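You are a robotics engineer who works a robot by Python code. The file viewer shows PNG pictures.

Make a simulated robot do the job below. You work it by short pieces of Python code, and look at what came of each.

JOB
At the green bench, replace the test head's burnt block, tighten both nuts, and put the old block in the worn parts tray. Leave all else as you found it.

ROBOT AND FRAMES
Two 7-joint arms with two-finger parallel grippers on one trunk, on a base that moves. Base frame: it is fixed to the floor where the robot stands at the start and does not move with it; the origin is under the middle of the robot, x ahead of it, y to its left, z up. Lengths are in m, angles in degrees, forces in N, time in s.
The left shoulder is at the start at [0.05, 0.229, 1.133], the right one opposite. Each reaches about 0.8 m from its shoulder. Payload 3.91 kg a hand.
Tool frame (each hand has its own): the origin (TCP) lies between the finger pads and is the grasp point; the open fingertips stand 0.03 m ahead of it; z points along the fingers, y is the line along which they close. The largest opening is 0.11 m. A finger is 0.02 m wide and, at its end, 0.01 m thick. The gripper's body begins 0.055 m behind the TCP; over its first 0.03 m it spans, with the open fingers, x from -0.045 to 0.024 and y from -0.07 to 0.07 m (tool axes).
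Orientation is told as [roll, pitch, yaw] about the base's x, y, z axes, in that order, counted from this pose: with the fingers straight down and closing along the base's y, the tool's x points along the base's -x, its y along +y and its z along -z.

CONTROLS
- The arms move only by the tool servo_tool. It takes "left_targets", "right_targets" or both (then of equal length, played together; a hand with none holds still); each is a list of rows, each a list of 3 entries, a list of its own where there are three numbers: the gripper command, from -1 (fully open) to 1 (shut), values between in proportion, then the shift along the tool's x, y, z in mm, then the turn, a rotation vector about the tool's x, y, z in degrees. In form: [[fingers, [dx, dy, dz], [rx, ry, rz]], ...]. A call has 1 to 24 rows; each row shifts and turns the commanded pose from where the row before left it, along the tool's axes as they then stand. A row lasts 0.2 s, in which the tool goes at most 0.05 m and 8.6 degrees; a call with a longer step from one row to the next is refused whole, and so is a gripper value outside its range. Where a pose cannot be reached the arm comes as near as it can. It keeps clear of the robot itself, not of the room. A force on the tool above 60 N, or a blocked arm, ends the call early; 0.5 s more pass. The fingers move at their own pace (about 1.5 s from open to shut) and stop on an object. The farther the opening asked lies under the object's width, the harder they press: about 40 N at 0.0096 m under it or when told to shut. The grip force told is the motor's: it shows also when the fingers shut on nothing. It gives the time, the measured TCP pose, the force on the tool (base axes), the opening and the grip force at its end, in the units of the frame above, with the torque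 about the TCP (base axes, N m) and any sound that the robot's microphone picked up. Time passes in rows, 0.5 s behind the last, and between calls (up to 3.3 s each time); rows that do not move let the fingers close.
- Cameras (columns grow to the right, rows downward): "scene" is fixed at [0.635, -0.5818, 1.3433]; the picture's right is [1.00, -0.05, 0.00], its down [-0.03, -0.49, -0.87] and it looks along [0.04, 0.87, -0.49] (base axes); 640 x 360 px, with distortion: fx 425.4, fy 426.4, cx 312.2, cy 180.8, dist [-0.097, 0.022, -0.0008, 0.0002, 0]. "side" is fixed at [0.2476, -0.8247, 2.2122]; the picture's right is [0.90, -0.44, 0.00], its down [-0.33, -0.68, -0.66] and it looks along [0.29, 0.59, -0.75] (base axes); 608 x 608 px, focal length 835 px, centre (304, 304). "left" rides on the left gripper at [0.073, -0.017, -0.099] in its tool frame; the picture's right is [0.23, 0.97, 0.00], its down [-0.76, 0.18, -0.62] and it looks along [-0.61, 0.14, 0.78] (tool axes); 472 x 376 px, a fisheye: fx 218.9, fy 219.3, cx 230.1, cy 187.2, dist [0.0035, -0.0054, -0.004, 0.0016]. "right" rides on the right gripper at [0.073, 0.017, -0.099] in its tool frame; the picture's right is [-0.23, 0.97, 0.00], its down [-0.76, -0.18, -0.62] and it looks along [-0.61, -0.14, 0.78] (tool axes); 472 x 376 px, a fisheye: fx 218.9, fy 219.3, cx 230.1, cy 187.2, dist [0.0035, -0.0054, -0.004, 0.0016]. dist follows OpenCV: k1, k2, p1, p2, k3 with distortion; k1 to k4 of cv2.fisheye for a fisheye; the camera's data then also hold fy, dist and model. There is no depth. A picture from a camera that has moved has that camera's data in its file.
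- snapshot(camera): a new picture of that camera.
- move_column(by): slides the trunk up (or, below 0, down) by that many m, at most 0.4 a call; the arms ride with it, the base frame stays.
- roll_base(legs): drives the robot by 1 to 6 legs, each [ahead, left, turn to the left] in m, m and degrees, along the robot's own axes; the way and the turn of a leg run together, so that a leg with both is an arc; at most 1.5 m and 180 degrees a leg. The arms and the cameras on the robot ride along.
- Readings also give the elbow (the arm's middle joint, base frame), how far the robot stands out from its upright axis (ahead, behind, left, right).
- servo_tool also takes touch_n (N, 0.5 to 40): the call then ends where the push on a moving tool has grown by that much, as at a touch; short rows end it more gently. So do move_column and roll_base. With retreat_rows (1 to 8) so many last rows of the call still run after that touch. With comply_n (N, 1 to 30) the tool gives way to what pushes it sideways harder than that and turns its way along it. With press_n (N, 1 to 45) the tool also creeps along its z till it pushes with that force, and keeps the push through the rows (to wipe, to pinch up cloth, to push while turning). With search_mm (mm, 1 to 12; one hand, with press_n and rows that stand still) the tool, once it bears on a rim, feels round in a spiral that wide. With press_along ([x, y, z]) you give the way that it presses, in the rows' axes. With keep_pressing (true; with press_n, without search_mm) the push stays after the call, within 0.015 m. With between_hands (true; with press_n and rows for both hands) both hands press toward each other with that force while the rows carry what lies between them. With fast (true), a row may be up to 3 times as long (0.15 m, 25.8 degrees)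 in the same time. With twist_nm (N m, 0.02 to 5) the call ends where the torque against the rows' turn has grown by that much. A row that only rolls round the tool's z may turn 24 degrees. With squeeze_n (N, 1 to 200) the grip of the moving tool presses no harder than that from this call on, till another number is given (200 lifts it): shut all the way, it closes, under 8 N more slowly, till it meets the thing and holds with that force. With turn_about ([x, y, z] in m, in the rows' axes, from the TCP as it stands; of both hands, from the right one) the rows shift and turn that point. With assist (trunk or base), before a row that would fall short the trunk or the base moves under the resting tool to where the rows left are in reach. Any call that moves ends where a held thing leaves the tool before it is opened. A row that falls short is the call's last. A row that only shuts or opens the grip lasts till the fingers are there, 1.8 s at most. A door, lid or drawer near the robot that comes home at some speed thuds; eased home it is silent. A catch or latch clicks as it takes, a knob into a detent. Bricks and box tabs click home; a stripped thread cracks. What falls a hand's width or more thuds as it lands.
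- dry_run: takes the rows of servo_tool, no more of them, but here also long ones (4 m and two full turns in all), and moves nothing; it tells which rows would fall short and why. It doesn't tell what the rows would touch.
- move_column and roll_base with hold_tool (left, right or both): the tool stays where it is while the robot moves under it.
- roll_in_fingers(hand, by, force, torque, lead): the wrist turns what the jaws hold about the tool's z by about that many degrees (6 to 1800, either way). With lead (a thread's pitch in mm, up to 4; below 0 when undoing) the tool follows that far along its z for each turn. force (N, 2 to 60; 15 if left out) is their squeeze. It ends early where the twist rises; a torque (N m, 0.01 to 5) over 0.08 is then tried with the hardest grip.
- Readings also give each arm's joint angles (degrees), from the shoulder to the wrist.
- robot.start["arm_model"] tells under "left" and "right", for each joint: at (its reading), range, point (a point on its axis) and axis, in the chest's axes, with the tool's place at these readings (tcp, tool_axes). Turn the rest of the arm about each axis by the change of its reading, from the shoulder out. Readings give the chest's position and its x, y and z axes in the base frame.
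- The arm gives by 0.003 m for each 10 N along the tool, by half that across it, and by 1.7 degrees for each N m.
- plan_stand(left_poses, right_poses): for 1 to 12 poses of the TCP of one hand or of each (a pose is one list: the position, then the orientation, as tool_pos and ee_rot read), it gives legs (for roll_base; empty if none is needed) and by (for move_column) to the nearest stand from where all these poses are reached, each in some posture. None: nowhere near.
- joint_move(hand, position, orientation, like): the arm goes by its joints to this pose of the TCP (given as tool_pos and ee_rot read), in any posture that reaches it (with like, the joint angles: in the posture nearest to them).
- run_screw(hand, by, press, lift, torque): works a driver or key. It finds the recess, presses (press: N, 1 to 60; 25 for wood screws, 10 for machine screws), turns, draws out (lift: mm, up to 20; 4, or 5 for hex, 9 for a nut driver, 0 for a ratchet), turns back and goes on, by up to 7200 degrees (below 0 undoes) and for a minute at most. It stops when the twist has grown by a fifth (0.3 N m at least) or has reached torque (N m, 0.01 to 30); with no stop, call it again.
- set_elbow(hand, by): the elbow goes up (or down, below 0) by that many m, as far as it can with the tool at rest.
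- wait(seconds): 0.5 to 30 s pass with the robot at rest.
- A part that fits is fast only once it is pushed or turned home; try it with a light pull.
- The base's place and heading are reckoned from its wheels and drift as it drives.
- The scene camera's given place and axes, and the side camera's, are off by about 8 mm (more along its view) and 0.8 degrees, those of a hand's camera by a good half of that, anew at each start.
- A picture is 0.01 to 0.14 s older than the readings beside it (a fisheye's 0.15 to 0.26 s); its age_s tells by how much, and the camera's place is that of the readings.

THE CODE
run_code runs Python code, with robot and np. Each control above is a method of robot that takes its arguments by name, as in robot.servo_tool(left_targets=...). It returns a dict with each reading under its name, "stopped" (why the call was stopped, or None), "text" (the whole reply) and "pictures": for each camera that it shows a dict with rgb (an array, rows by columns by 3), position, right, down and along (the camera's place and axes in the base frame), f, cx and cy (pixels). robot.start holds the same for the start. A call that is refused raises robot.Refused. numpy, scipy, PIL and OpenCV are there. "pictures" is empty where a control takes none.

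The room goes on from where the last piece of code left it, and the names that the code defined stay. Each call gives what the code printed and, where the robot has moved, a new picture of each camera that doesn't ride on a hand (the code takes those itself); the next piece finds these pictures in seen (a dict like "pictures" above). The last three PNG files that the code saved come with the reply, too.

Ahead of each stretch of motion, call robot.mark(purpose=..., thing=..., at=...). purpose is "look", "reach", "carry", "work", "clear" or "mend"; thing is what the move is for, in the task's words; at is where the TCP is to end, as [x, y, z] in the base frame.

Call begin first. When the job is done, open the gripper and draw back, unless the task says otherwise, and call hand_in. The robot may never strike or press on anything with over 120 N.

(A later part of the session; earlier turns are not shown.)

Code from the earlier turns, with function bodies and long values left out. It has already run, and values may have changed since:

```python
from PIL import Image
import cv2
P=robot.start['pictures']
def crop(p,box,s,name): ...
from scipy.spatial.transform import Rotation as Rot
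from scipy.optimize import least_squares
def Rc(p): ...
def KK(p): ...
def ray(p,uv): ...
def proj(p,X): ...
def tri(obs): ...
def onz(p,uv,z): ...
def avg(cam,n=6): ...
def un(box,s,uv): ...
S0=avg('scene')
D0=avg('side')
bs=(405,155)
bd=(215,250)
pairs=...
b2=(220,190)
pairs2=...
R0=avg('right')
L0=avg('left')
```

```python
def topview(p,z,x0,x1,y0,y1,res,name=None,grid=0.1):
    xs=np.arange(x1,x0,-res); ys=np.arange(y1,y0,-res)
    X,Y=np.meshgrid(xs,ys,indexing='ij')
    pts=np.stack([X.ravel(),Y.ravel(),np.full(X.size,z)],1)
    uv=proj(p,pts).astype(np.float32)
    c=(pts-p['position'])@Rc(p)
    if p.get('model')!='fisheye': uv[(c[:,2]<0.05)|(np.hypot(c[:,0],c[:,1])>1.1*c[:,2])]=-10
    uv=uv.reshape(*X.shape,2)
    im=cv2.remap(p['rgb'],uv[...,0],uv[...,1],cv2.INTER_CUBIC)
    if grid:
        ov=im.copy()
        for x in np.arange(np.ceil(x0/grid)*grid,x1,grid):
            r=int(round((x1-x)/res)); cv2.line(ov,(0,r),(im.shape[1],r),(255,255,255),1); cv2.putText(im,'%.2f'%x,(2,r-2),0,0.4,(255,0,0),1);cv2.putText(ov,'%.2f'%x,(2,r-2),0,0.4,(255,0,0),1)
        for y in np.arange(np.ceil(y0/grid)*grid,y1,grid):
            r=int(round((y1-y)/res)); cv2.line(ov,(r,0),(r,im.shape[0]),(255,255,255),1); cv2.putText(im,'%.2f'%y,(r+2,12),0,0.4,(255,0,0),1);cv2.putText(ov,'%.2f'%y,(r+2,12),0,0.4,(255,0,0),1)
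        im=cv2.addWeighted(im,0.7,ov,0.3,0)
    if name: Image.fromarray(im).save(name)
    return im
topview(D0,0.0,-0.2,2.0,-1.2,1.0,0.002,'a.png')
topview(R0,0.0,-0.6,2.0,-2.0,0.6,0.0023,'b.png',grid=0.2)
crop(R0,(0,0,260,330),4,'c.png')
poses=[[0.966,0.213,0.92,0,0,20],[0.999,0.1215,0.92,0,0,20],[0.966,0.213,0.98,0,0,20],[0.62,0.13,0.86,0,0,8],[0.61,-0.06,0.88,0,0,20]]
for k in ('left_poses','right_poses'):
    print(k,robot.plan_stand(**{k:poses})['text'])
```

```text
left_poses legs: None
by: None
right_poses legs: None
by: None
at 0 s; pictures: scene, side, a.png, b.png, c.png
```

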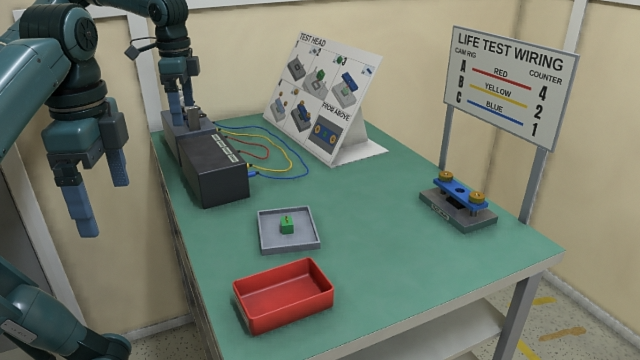

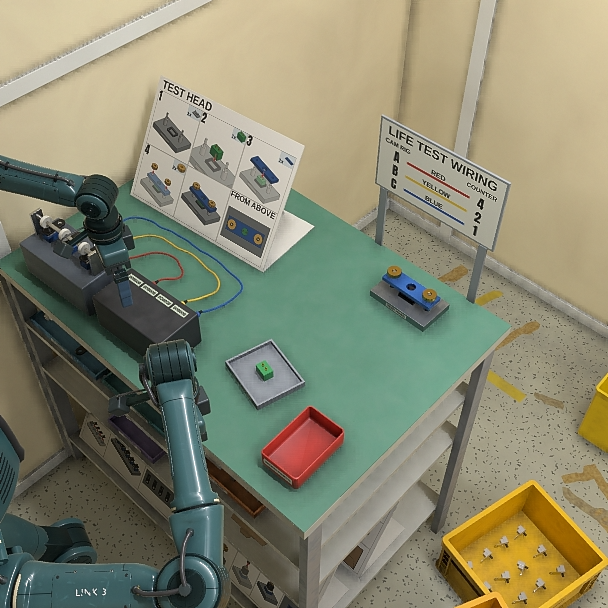

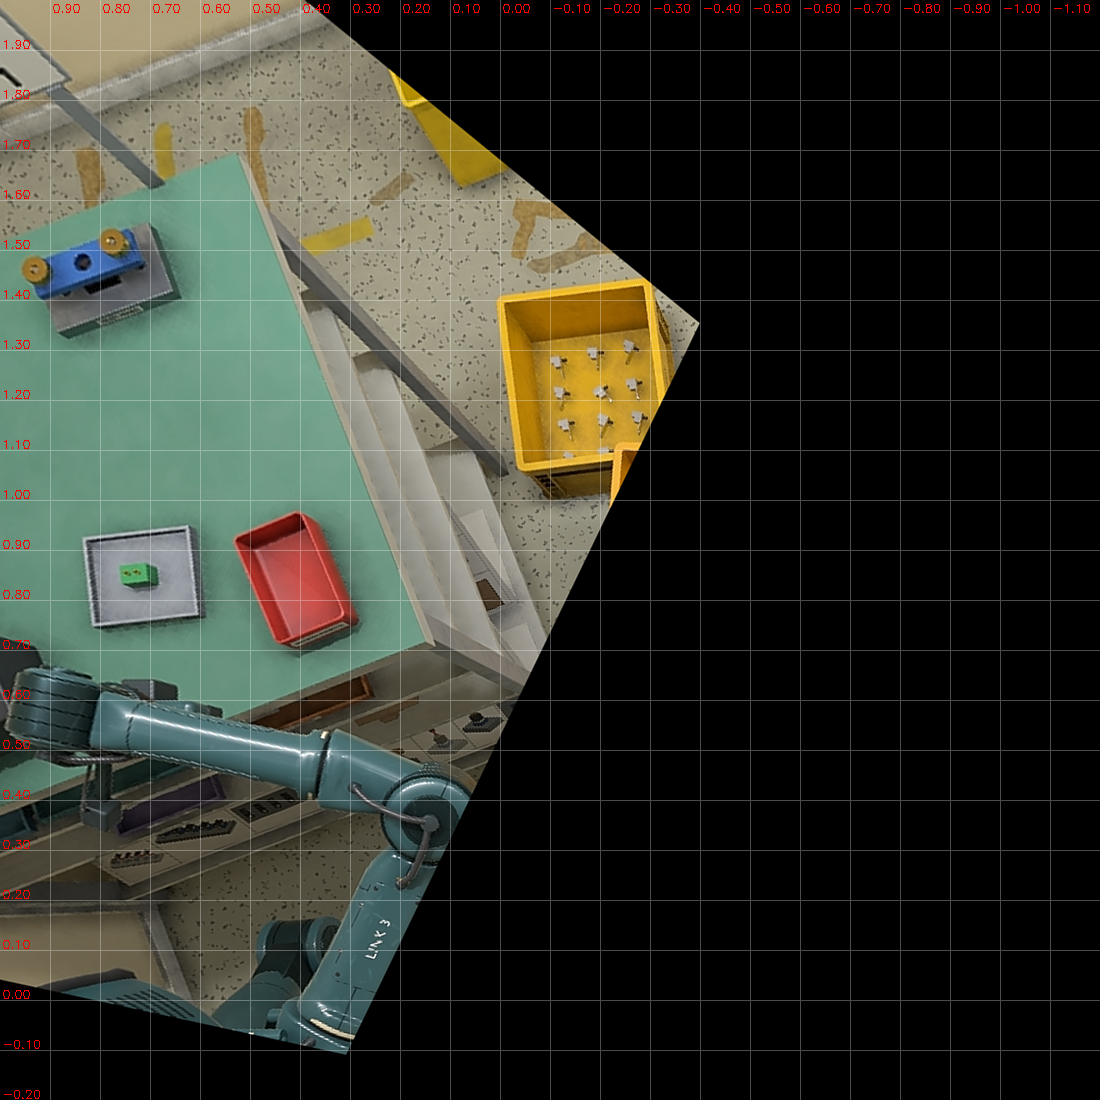

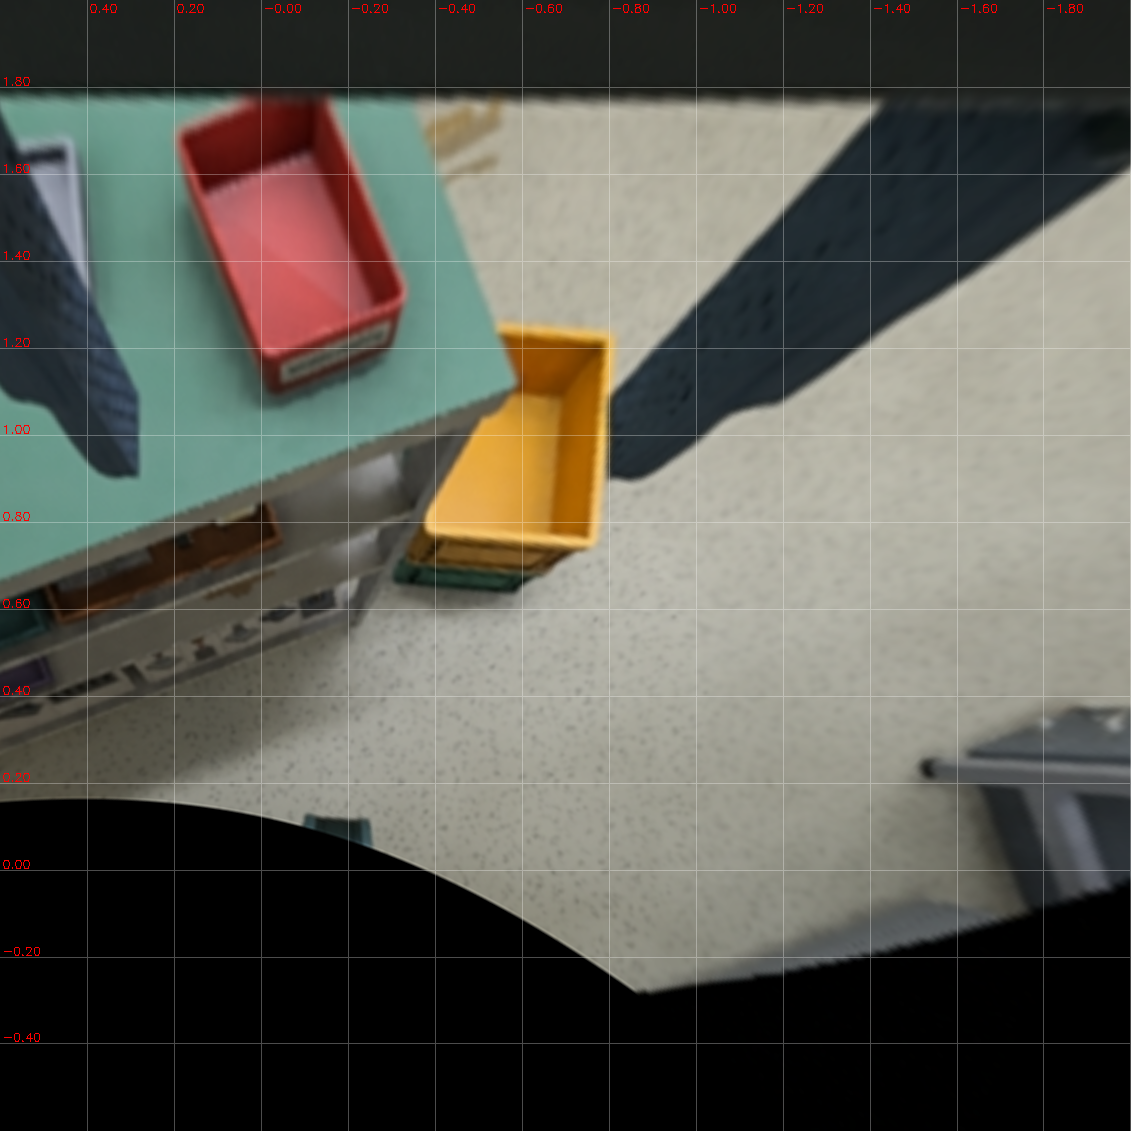

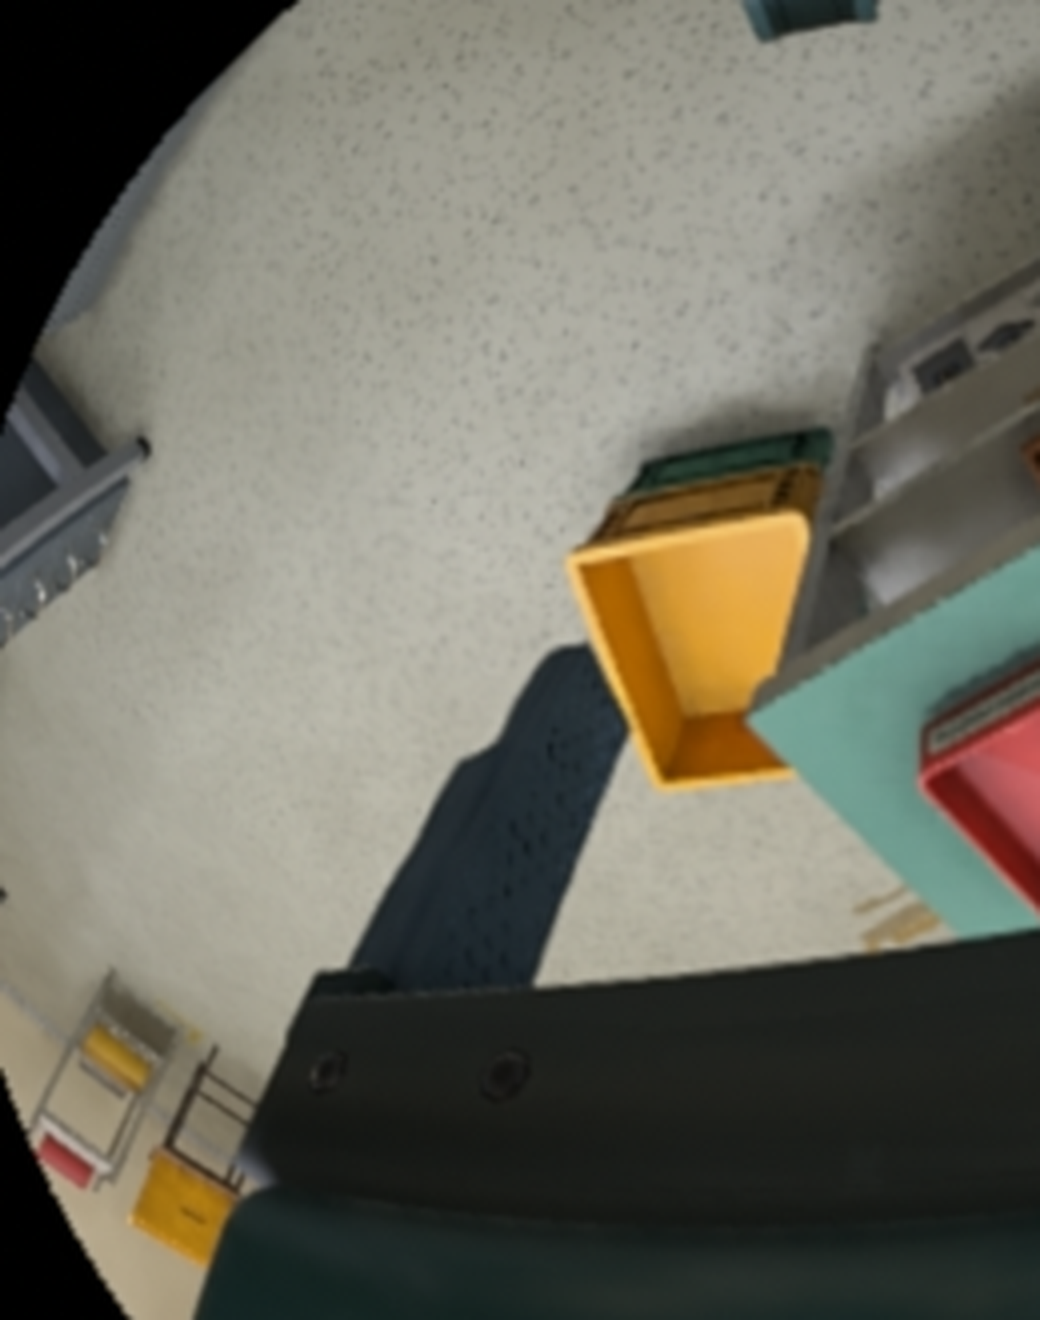

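```python
for ps in ([poses[0]],[poses[1]],poses[:2],poses[:3],poses[3:]):
  for k in ('left_poses','right_poses'):
    print(len(ps),ps[0],k,robot.plan_stand(**{k:ps})['text'].replace('\n',' '))
crop(S0,(0,200,260,360),4,'a.png')
crop(D0,(0,400,160,608),5,'b.png')
print(tri([(S0,(108,338)),(D0,(68,530))]))
```

```text
1 [0.966, 0.213, 0.92, 0, 0, 20] left_poses legs: [[1.2, 0.675, 0.0], [0.0, 0.0, 90.0]] by: 0.0
1 [0.966, 0.213, 0.92, 0, 0, 20] right_poses legs: [[1.2, 0.675, 0.0]] by: 0.0
1 [0.999, 0.1215, 0.92, 0, 0, 20] left_poses legs: None by: None
1 [0.999, 0.1215, 0.92, 0, 0, 20] right_poses legs: [[1.2, 0.675, 0.0]] by: 0.0
2 [0.966, 0.213, 0.92, 0, 0, 20] left_poses legs: None by: None
2 [0.966, 0.213, 0.92, 0, 0, 20] right_poses legs: [[1.2, 0.675, 0.0]] by: 0.0
3 [0.966, 0.213, 0.92, 0, 0, 20] left_poses legs: None by: None
3 [0.966, 0.213, 0.92, 0, 0, 20] right_poses legs: [[1.2, 0.675, 0.0]] by: 0.0
2 [0.62, 0.13, 0.86, 0, 0, 8] left_poses legs: [[0.15, -0.075, 0.0]] by: 0.0
2 [0.62, 0.13, 0.86, 0, 0, 8] right_poses legs: [[0.075, 0.15, 0.0], [0.0, 0.0, 15.0]] by: 0.0
(array([0.1425, 0.1776, 0.4658]), [0.0023, 0.0023])
at 0 s; pictures: scene, side, a.png, b.png
```

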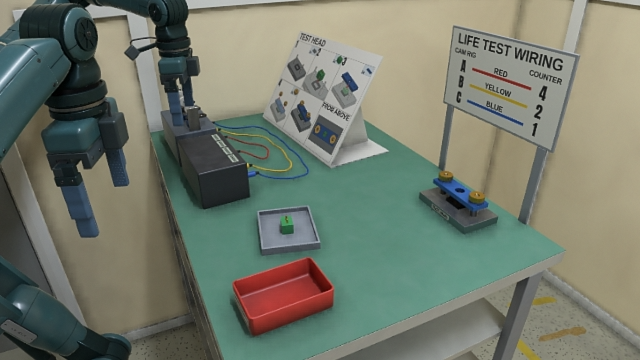

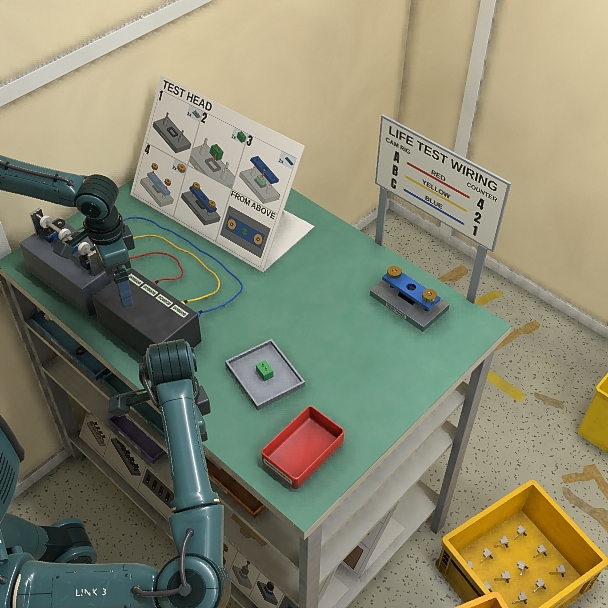

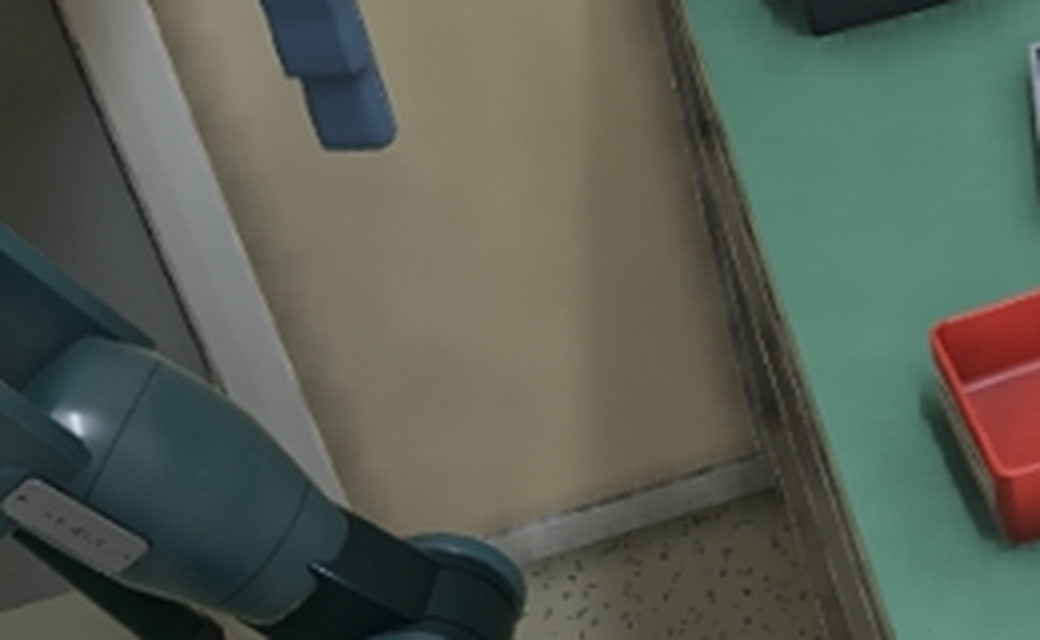

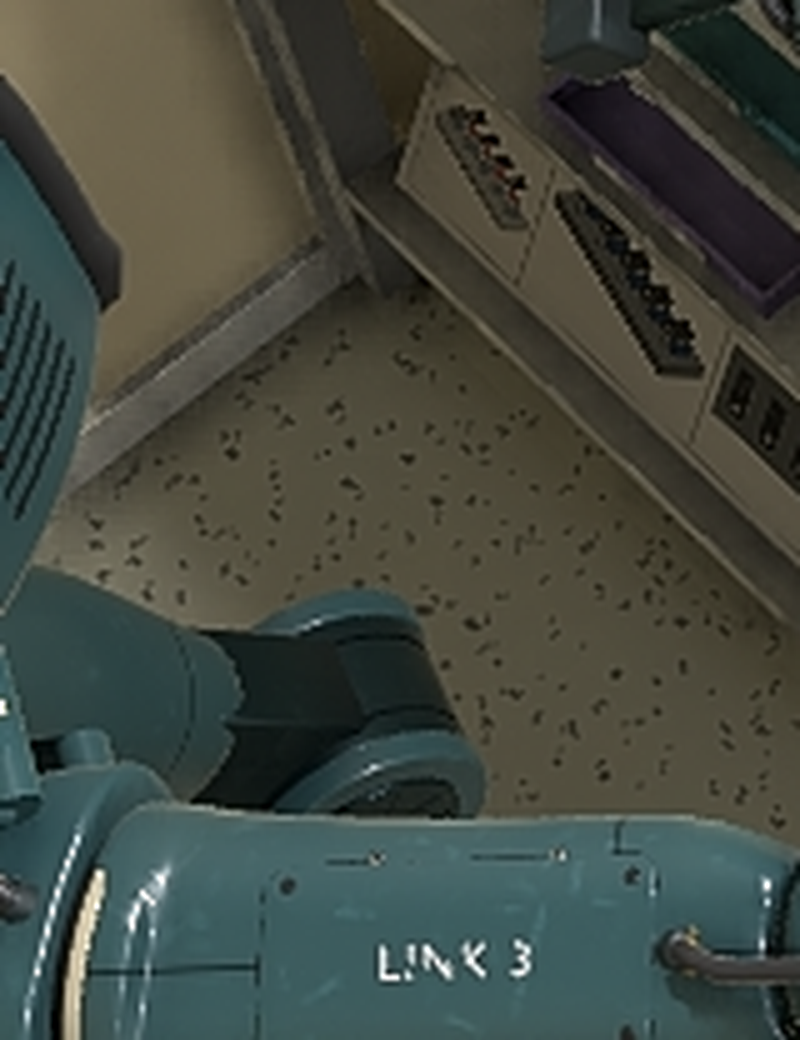

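```python
import time
th=np.radians(20.8); eu=np.array([np.cos(th),np.sin(th),0]); ev=np.array([-np.sin(th),np.cos(th),0])
t0=time.time()
for d in (0.75,0.82,0.87,0.91,0.94):
    X=eu*d+ev*-0.19
    for k in ('left_poses','right_poses'):
        r=robot.plan_stand(**{k:[[X[0],X[1],0.92,0,0,20]]})
        L=r['legs']
        s=''
        if L:
            q=np.array([L[0][0],L[0][1],0]); s='u %.3f v %.3f'%(q@eu,q@ev)
        print(d,k,L,r['by'],s,round(time.time()-t0))
```

```text
0.75 left_poses [[0.15, -0.075, 0.0], [0.0, 0.0, -30.0]] 0.0 u 0.114 v -0.123 0
0.75 right_poses [[0.075, 0.075, 0.0], [0.0, 0.0, 60.0]] 0.0 u 0.097 v 0.043 1
0.82 left_poses [[0.225, -0.225, 0.0], [0.0, 0.0, -30.0]] 0.0 u 0.130 v -0.290 1
0.82 right_poses [[0.15, -0.075, 0.0], [0.0, 0.0, 90.0]] 0.0 u 0.114 v -0.123 1
0.87 left_poses [[0.225, -0.225, 0.0], [0.0, 0.0, -30.0]] 0.0 u 0.130 v -0.290 1
0.87 right_poses [[0.15, -0.075, 0.0], [0.0, 0.0, 90.0]] 0.0 u 0.114 v -0.123 2
0.91 left_poses [[0.225, -0.225, 0.0], [0.0, 0.0, -30.0]] 0.0 u 0.130 v -0.290 2
0.91 right_poses [[1.2, 0.675, 0.0]] 0.0 u 1.361 v 0.205 2
0.94 left_poses None None  2
0.94 right_poses [[1.2, 0.675, 0.0]] 0.0 u 1.361 v 0.205 3
at 0 s; pictures: scene, side
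```

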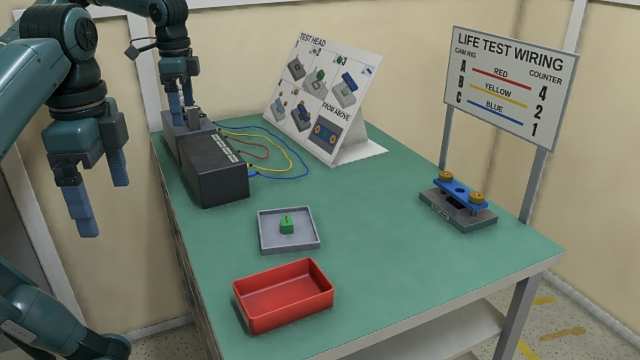

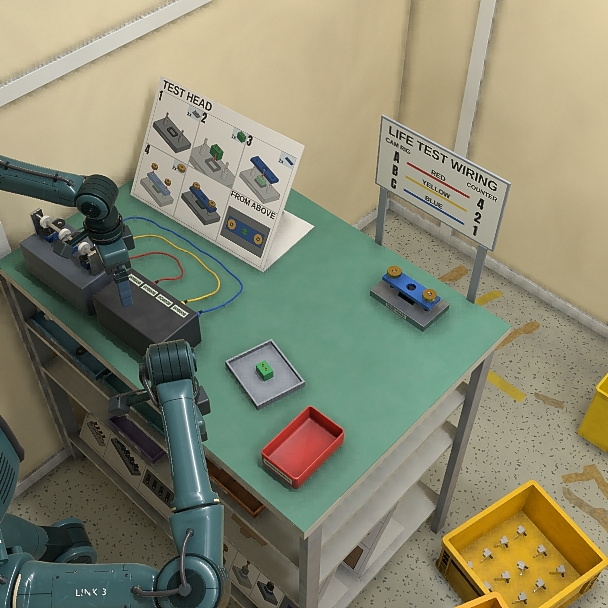

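```python
def gcrop(p,box,s,name,pts=None,step=10):
    im=Image.fromarray(p['rgb']).crop(box); im=np.array(im.resize((int(im.width*s),int(im.height*s)),Image.BICUBIC))
    if pts is not None:
        for u,v in np.atleast_2d(pts):
            x=(u+0.5-box[0])*s; y=(v+0.5-box[1])*s
            if abs(x)<1e4 and abs(y)<1e4: cv2.circle(im,(int(round(x*16)),int(round(y*16))),24,(255,0,255),-1,cv2.LINE_AA,4)
    if name: Image.fromarray(im).save(name)
    return im
gcrop(R0,(172,30,472,290),4,'a.png')
gcrop(L0,(0,30,472,260),3,'b.png')
gcrop(S0,(130,90,400,260),5,'c.png');
```

```text
at 0 s; pictures: a.png, b.png, c.png
```

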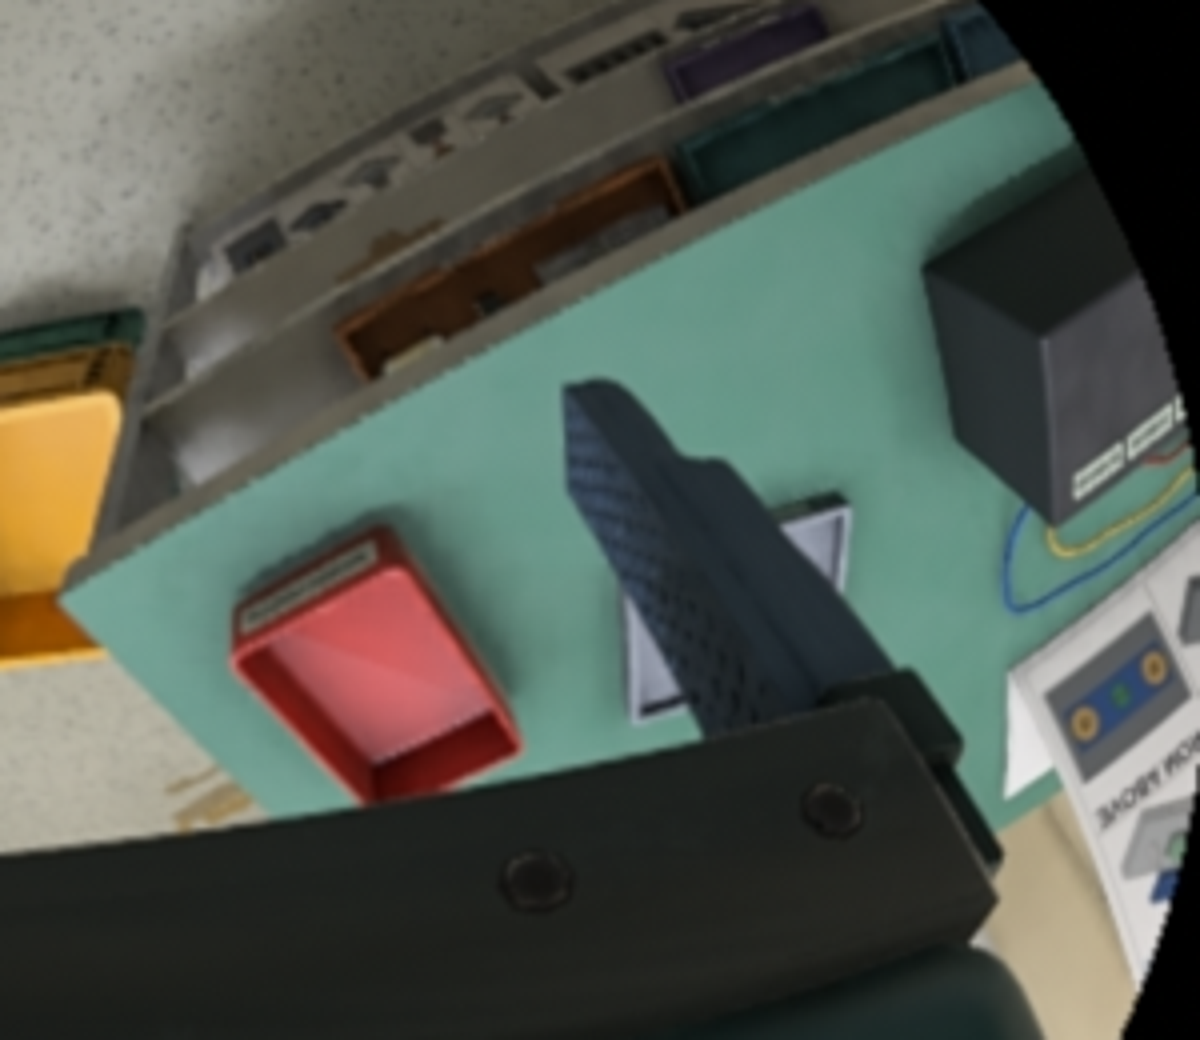

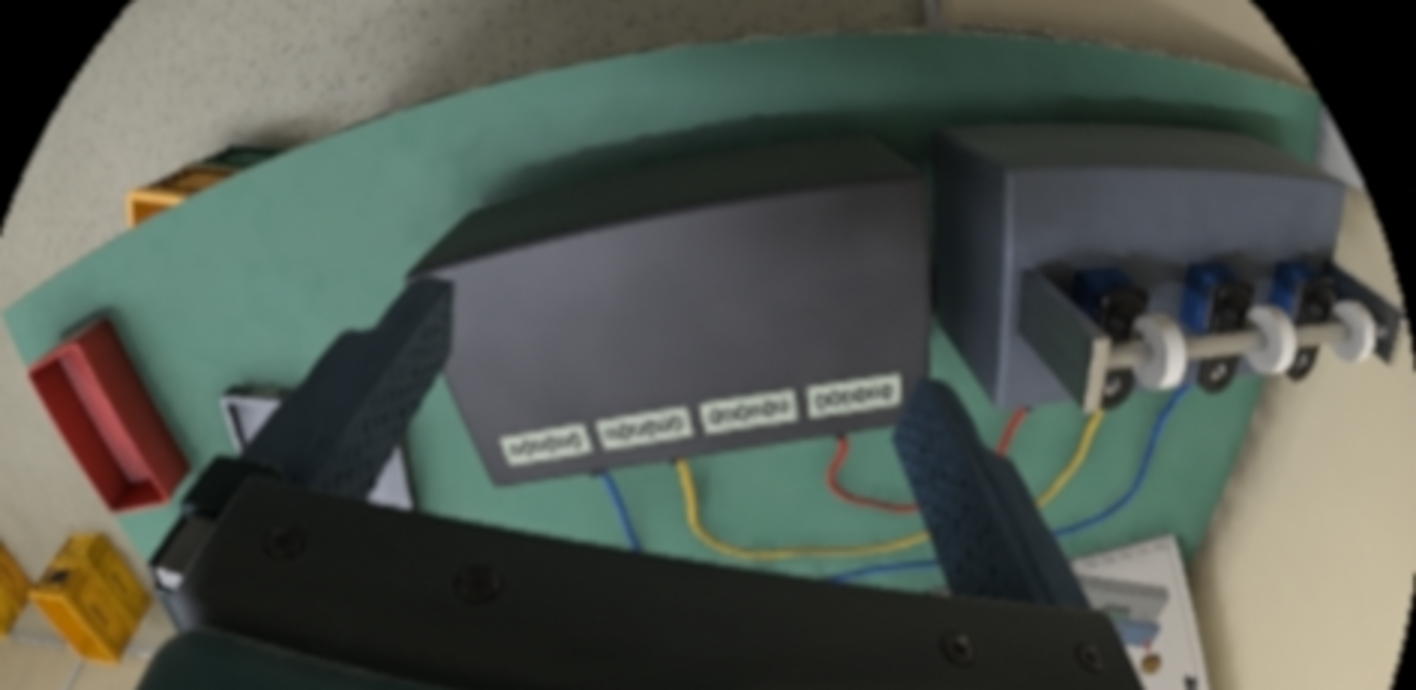

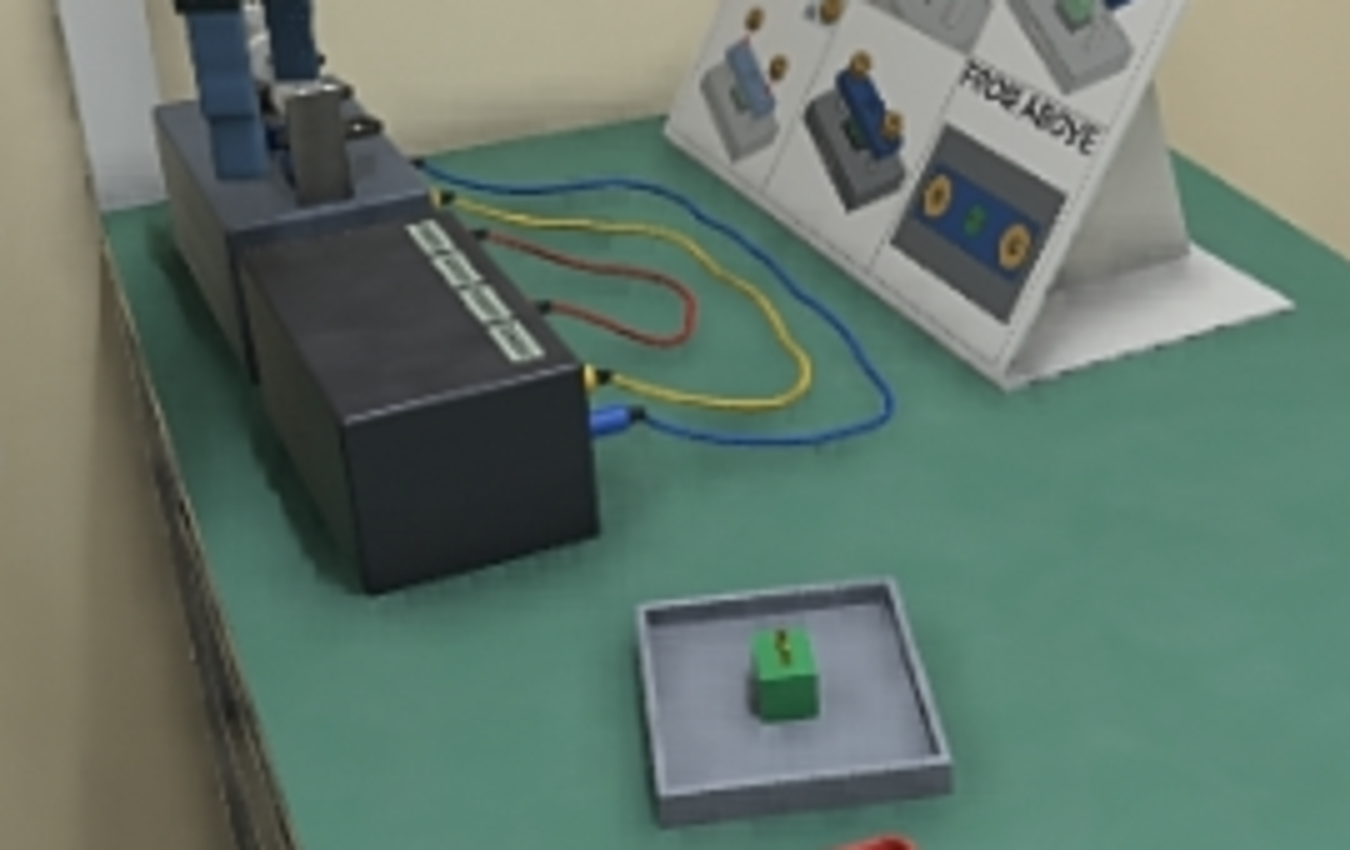

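```python
gcrop(D0,(0,200,330,420),4,'a.png')
gcrop(S0,(20,60,230,250),5,'b.png')
gcrop(D0,(280,290,608,608),3,'c.png');
```

```text
at 0 s; pictures: a.png, b.png, c.png
```

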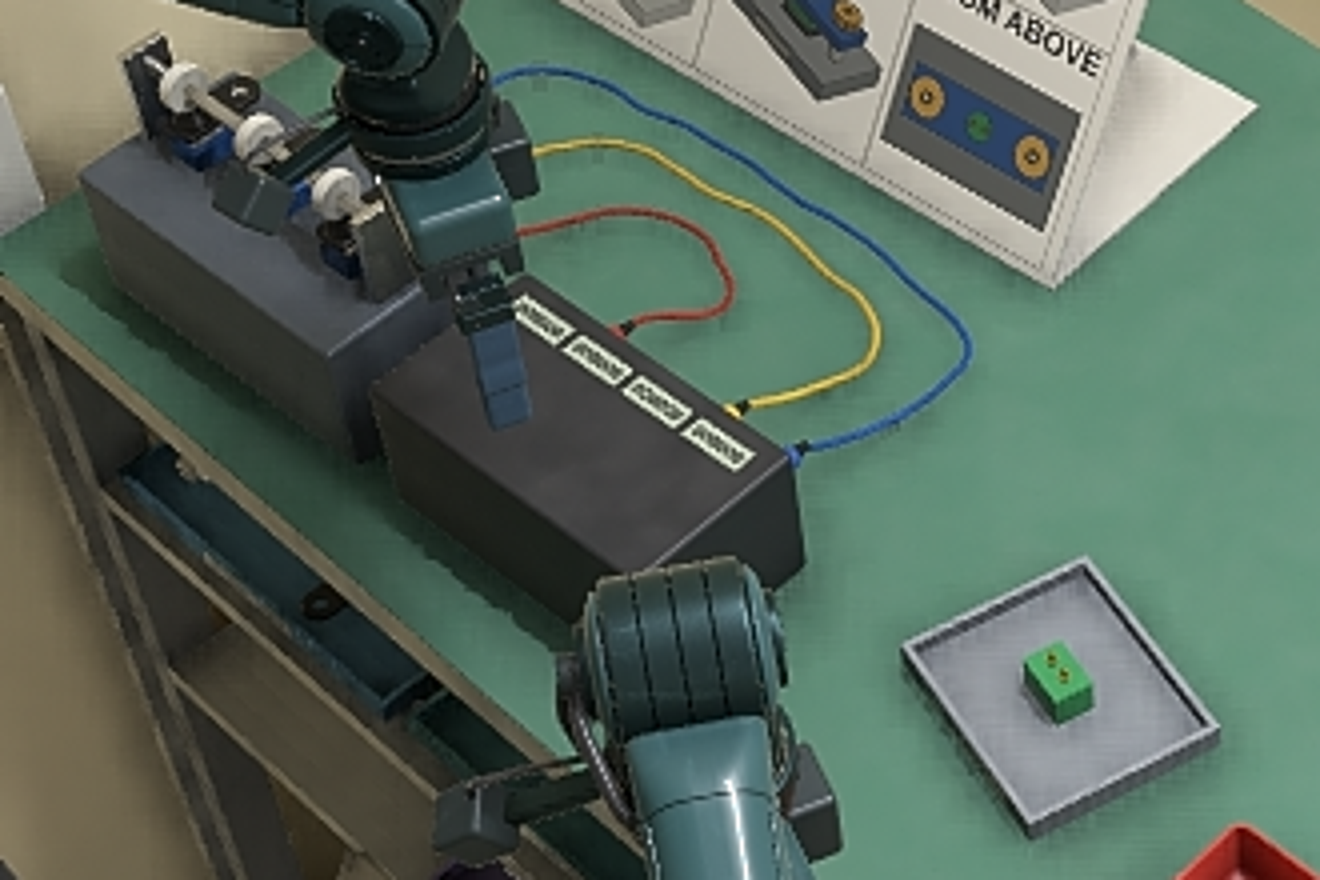

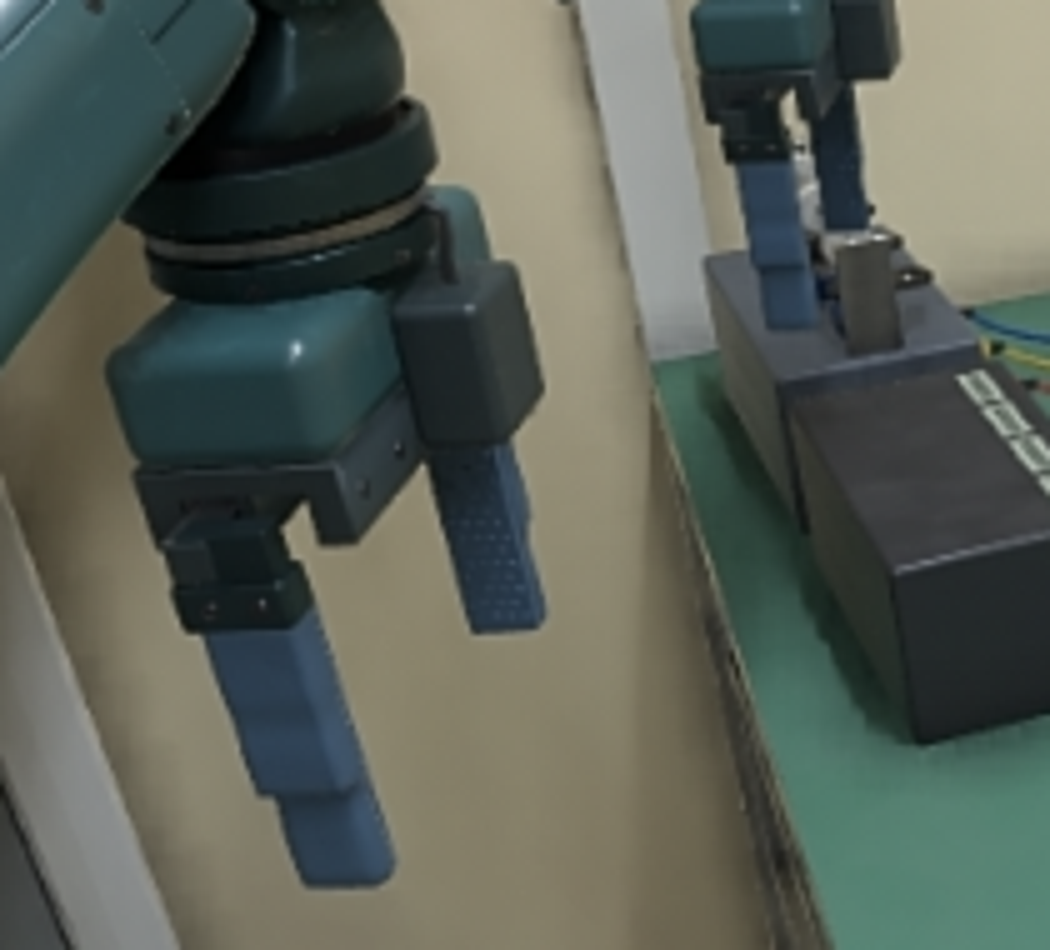

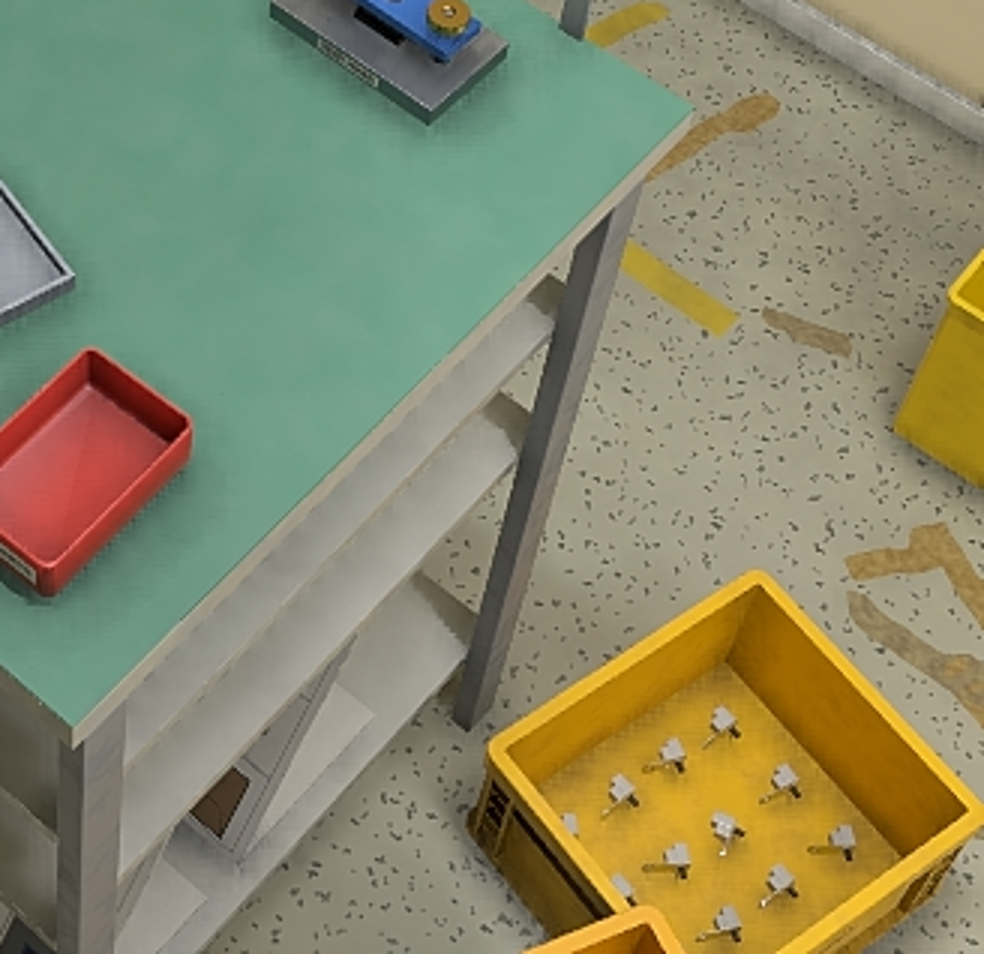

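```python
uR=lambda *a:un((172,30),4,a); uL=lambda *a:un((0,30),3,a); uS=lambda *a:un((130,90),5,a); uD=lambda *a:un((0,200),4,a); uS2=lambda *a:un((20,60),5,a); uD2=lambda *a:un((280,290),3,a)
OB={
'benchFR':dict(R=uR(60,600),L=uL(3,315),D=uD2(75,727)),
'benchBR':dict(D=uD2(693,110),S=(565,251)),
'benchFL':dict(S=uS(102,212),L=uL(1320,92)),
'boxbotFR':dict(R=uR(922,270),L=uL(470,213),S=uS(368,595)),
'boxbotBR':dict(R=uR(955,437),S=uS(599,533),D=uD(805,565)),
'boxtopFR':dict(R=uR(1045,340),L=uL(408,276),S=uS(345,422)),
'boxtopBR':dict(R=uR(1056,528),L=uL(494,486),S=uS(583,365),D=uD(790,457)),
'boxtopFL':dict(L=uL(925,174),S=uS(240,252),D=uD(372,384)),
'rigtopFR':dict(L=uL(1010,170),S=uS(228,233),D=uD(330,356)),
'rigtopFL':dict(L=uL(1345,184),S=uS(154,108),D=uD(79,174)),
'greyFL':dict(R=uR(850,506),L=uL(222,397),S=uS(637,606),D=uD(902,648)),
'greyBR':dict(R=uR(633,723),S=uS(952,760),D=uD(1221,728)),
'greyBL':dict(S=uS(892,578),D=uD(1087,557)),
'greyFR':dict(S=uS(659,796),D=uD(1031,826)),
'cardBR':dict(R=uR(1008,670),S=uS(1005,390),D=uD(1054,289)),
'cardfoot':dict(R=uR(1005,798),S=uS(1295,305),D=uD(1258,105)),
'cardBL':dict(L=uL(1174,535),S=uS(664,133),D=un((120,65),5,(50,648))),
'pn1':dict(R=uR(1154,667),S=uS(937,196),D=uD(927,97)),
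'pn2':dict(R=uR(1085,723),S=uS(1014,247),D=uD(1032,157)),
}
OB['greyFR']['L']=OB['greyFL'].pop('L')
for k,(a,b) in pairs.items(): OB[k]=dict(S=un(bs,9,a),D=un(bd,5,b))
for k,(a,b) in pairs2.items():
    if k.startswith('blk'): OB[k]=dict(S=un(b2,7,a),D=un(bd,5,b))
OB['signTL']=dict(S=(453,26),D=(381,114));OB['signTR']=dict(S=(579,54),D=(511.5,183))
cams=dict(S=S0,D=D0,R=R0,L=L0)
def adj(p,x):
    q=dict(p); R=Rot.from_rotvec(x[3:]).as_matrix()@Rc(p)
    q['position']=np.array(p['position'])+x[:3]; q['right'],q['down'],q['along']=R.T; return q
names=list(OB); X0=np.array([tri([(cams[c],uv) for c,uv in OB[n].items()])[0] for n in names])
onb=['benchFR','benchBR','benchFL','boxbotFR','boxbotBR','cardBR','cardfoot','cardBL','baseFR bot']
same=[['greyFL','greyBR','greyBL','greyFR'],['boxtopFR','boxtopBR','boxtopFL'],['rigtopFR','rigtopFL'],['nutL','nutR'],['baseFR top','baseFL top','baseBR top'],['bar FR','bar FL','bar BR','hole'],['signTL','signTR'],['blk top FL','blk top FR','blk top BL','blk top BR']]
known=[('S',uS2(345,887),[0.4026,-0.1103-0.063,1.06]),('S',uS2(507,632),[0.4026,-0.1103+0.055,1.06]),('S',uS2(790,328),[0.4182,0.3095-0.063,1.032]),('D',uD(511,427),[0.4182,0.3095-0.063,1.032])]
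def res(x):
    cs={c:adj(cams[c],x[6*i:6*i+6]) for i,c in enumerate('SDRL')}; zb=x[24]; X=dict(zip(names,x[25:].reshape(-1,3))); r=[]
    for n in names:
        for c,uv in OB[n].items(): r+=list((proj(cs[c],X[n])[0]-uv)/0.5)
    for c,uv,Y in known: r+=list((proj(cs[c],Y)[0]-uv)/1.0)
    for n in onb: r.append((X[n][2]-zb)/0.001)
    for g in same:
        for n in g[1:]: r.append((X[n][2]-X[g[0]][2])/0.0005)
    for a,b in (('boxbotFR','boxtopFR'),('boxbotBR','boxtopBR'),('baseFR top','baseFR bot')): r+=list((X[a]-X[b])[:2]/0.0005)
    for i,(sp,sr) in enumerate([(.006,.5),(.006,.5),(.003,.3),(.003,.3)]):
        r+=list(x[6*i:6*i+3]/sp)+list(x[6*i+3:6*i+6]/np.radians(sr))
    return np.array(r)
sol=least_squares(res,np.r_[np.zeros(24),0.83,X0.ravel()],loss='soft_l1',x_scale=0.01)
x=sol.x; print(sol.cost,x[24])
for i,c in enumerate('SDRL'): print(c,x[6*i:6*i+3],np.degrees(x[6*i+3:6*i+6]))
CAL={c:x[6*i:6*i+6].copy() for i,c in enumerate('SDRL')}
XW=dict(zip(names,x[25:].reshape(-1,3)))
d=XW['benchFL']-XW['benchFR']; th=np.arctan2(-d[0],d[1]); print(np.degrees(th))
eu=np.array([np.cos(th),np.sin(th),0]); ev=np.array([-np.sin(th),np.cos(th),0])
for n in names: print(n,XW[n],'u %.4f v %.4f'%(XW[n]@eu,XW[n]@ev))
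print(np.round(np.sort(np.abs(res(x)))[-8:],1))
```

```text
30.99843881675767 0.8526029543104843
S [ 0.0059 -0.0005  0.0098] [-0.006  0.512 -0.973]
D [0.0006 0.0037 0.0012] [-0.3001 -0.5485 -0.3406]
R [ 0.0035 -0.0004 -0.0038] [-0.195  -0.0696  0.313 ]
L [0.0027 0.0024 0.0047] [-0.1434  0.0472 -0.3008]
21.055036110197626
benchFR [ 0.5557 -0.2303  0.852 ] u 0.4358 v -0.4145
benchBR [ 1.1572 -0.0011  0.8523] u 1.0795 v -0.4168
benchFL [0.2141 0.657  0.8526] u 0.4358 v 0.5363
boxbotFR [0.4529 0.2052 0.8527] u 0.4964 v 0.0288
boxbotBR [0.5494 0.2474 0.8526] u 0.6017 v 0.0335
boxtopFR [0.4529 0.2055 0.9387] u 0.4964 v 0.0291
boxtopBR [0.5495 0.2474 0.9389] u 0.6017 v 0.0335
boxtopFL [0.3731 0.3844 0.9388] u 0.4863 v 0.2247
rigtopFR [0.36   0.4164 0.9365] u 0.4856 v 0.2592
rigtopFL [0.277  0.6045 0.9366] u 0.4757 v 0.4646
greyFL [0.5714 0.166  0.866 ] u 0.5929 v -0.0504
greyBR [0.6941 0.0509 0.8661] u 0.6660 v -0.2019
greyBL [0.6795 0.1789 0.8661] u 0.6984 v -0.0771
greyFR [0.5856 0.0388 0.866 ] u 0.5604 v -0.1742
cardBR [0.7479 0.3725 0.8524] u 0.8318 v 0.0789
cardfoot [0.9179 0.4566 0.853 ] u 1.0206 v 0.0963
cardBL [0.5621 0.7508 0.8531] u 0.7943 v 0.4987
pn1 [0.7228 0.4881 0.9116] u 0.8499 v 0.1958
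pn2 [0.7569 0.4182 0.9114] u 0.8567 v 0.1184
nutL [0.979  0.1988 0.9182] u 0.9850 v -0.1662
nutR [1.0117 0.1087 0.9182] u 0.9832 v -0.2621
hole [0.9959 0.1536 0.9028] u 0.9846 v -0.2145
baseFR top [0.9798 0.0697 0.8686] u 0.9394 v -0.2870
baseFL top [0.9295 0.2079 0.8686] u 0.9421 v -0.1400
baseBR top [1.0631 0.0994 0.8686] u 1.0278 v -0.2892
baseFR bot [0.98   0.0696 0.8527] u 0.9396 v -0.2871
bar FR [0.9974 0.0865 0.9028] u 0.9619 v -0.2776
bar FL [0.9553 0.2057 0.9027] u 0.9654 v -0.1512
bar BR [1.0348 0.0997 0.9028] u 1.0016 v -0.2787
blk top FL [0.6206 0.1245 0.8778] u 0.6239 v -0.1068
blk top BL [0.6417 0.1264 0.8778] u 0.6443 v -0.1126
blk top BR [0.6455 0.0961 0.8777] u 0.6369 v -0.1422
blk top FR [0.6239 0.0934 0.8778] u 0.6158 v -0.1370
blk bot FR [0.6248 0.0936 0.8578] u 0.6167 v -0.1371
signTL [1.0158 0.3645 1.2006] u 1.0790 v -0.0248
signTR [1.1284 0.076  1.2008] u 1.0804 v -0.3345
[1.5 1.5 1.6 1.6 1.6 1.9 2.  2.9]
at 0 s; pictures: none, as the robot has not moved
```

```python
Sc=adj(S0,CAL['S']);Dc=adj(D0,CAL['D']);Rr=adj(R0,CAL['R']);Lc=adj(L0,CAL['L'])
print('far disc top',tri([(Sc,(470/4,200+537/4)),(Dc,(365/5,400+594/5))]))
print('near disc top',tri([(Sc,(410/4,200+634/4)),(Dc,(410/5,400+733/5))]))
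for z in (0.3,0.35,0.4,0.45,0.5):
    print(z,onz(Rr,(765/4,38/4),z),onz(Rr,(875/4,15/4),z),'| left',onz(Dc,(410/5,400+605/5),z),onz(Dc,(483/5,400+780/5),z))
AM=robot.start['arm_model']
def fk(hand,q,full=False):
    m=AM[hand]; R=np.eye(3); t=np.zeros(3); pts=[];ax=[]
    for i in range(7):
        a=np.array(m['axis'][i]);a=a/np.linalg.norm(a); p=np.array(m['point'][i])
        pts.append(R@p+t);ax.append(R@a)
        Ri=Rot.from_rotvec(a*np.radians(q[i]-m['at'][i])).as_matrix()
        t=R@(p-Ri@p)+t; R=R@Ri
    T=R@np.array(m['tcp'])+t; A=R@np.array(m['tool_axes']).T
    return (T,A,np.array(pts),np.array(ax)) if full else (T,A)
for h in ('left','right'):
  for e in (2,10,20,30,40,50):
    q=list(AM[h]['at']);q[3]=e; pts=fk(h,q,True)[2]; print(h,e,np.linalg.norm(pts[5]-pts[1]))
gcrop(S0,(0,0,200,360),3,'a.png'); gcrop(D0,(0,380,120,608),5,'b.png');
```

```text
far disc top (array([0.1863, 0.1737, 0.5022]), [0.0007, 0.0007])
near disc top (array([0.185 , 0.0861, 0.5238]), [0.0028, 0.0028])
0.3 [ 0.1747 -0.2056  0.3   ] [ 0.1803 -0.1025  0.3   ] | left [0.197  0.2749 0.3   ] [0.2026 0.1709 0.3   ]
0.35 [ 0.1836 -0.1992  0.35  ] [ 0.1889 -0.1019  0.35  ] | left [0.1983 0.2463 0.35  ] [0.2038 0.145  0.35  ]
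0.4 [ 0.1925 -0.1928  0.4   ] [ 0.1975 -0.1013  0.4   ] | left [0.1996 0.2177 0.4   ] [0.205 0.119 0.4  ]
0.45 [ 0.2014 -0.1864  0.45  ] [ 0.2061 -0.1007  0.45  ] | left [0.201 0.189 0.45 ] [0.2062 0.0931 0.45  ]
0.5 [ 0.2104 -0.18    0.5   ] [ 0.2147 -0.1002  0.5   ] | left [0.2023 0.1604 0.5   ] [0.2074 0.0672 0.5   ]
left 2 0.6106243985169332
left 10 0.611185176106967
left 20 0.6077010431850897
left 30 0.5995932152568082
left 40 0.5869234505706331
left 50 0.5697882621592918
right 2 0.6106792674723656
right 10 0.6112367139032244
right 20 0.6077480534658518
right 30 0.5996353261451316
right 40 0.5869603269223022
right 50 0.5698196077242937
at 0 s; pictures: a.png, b.png
```

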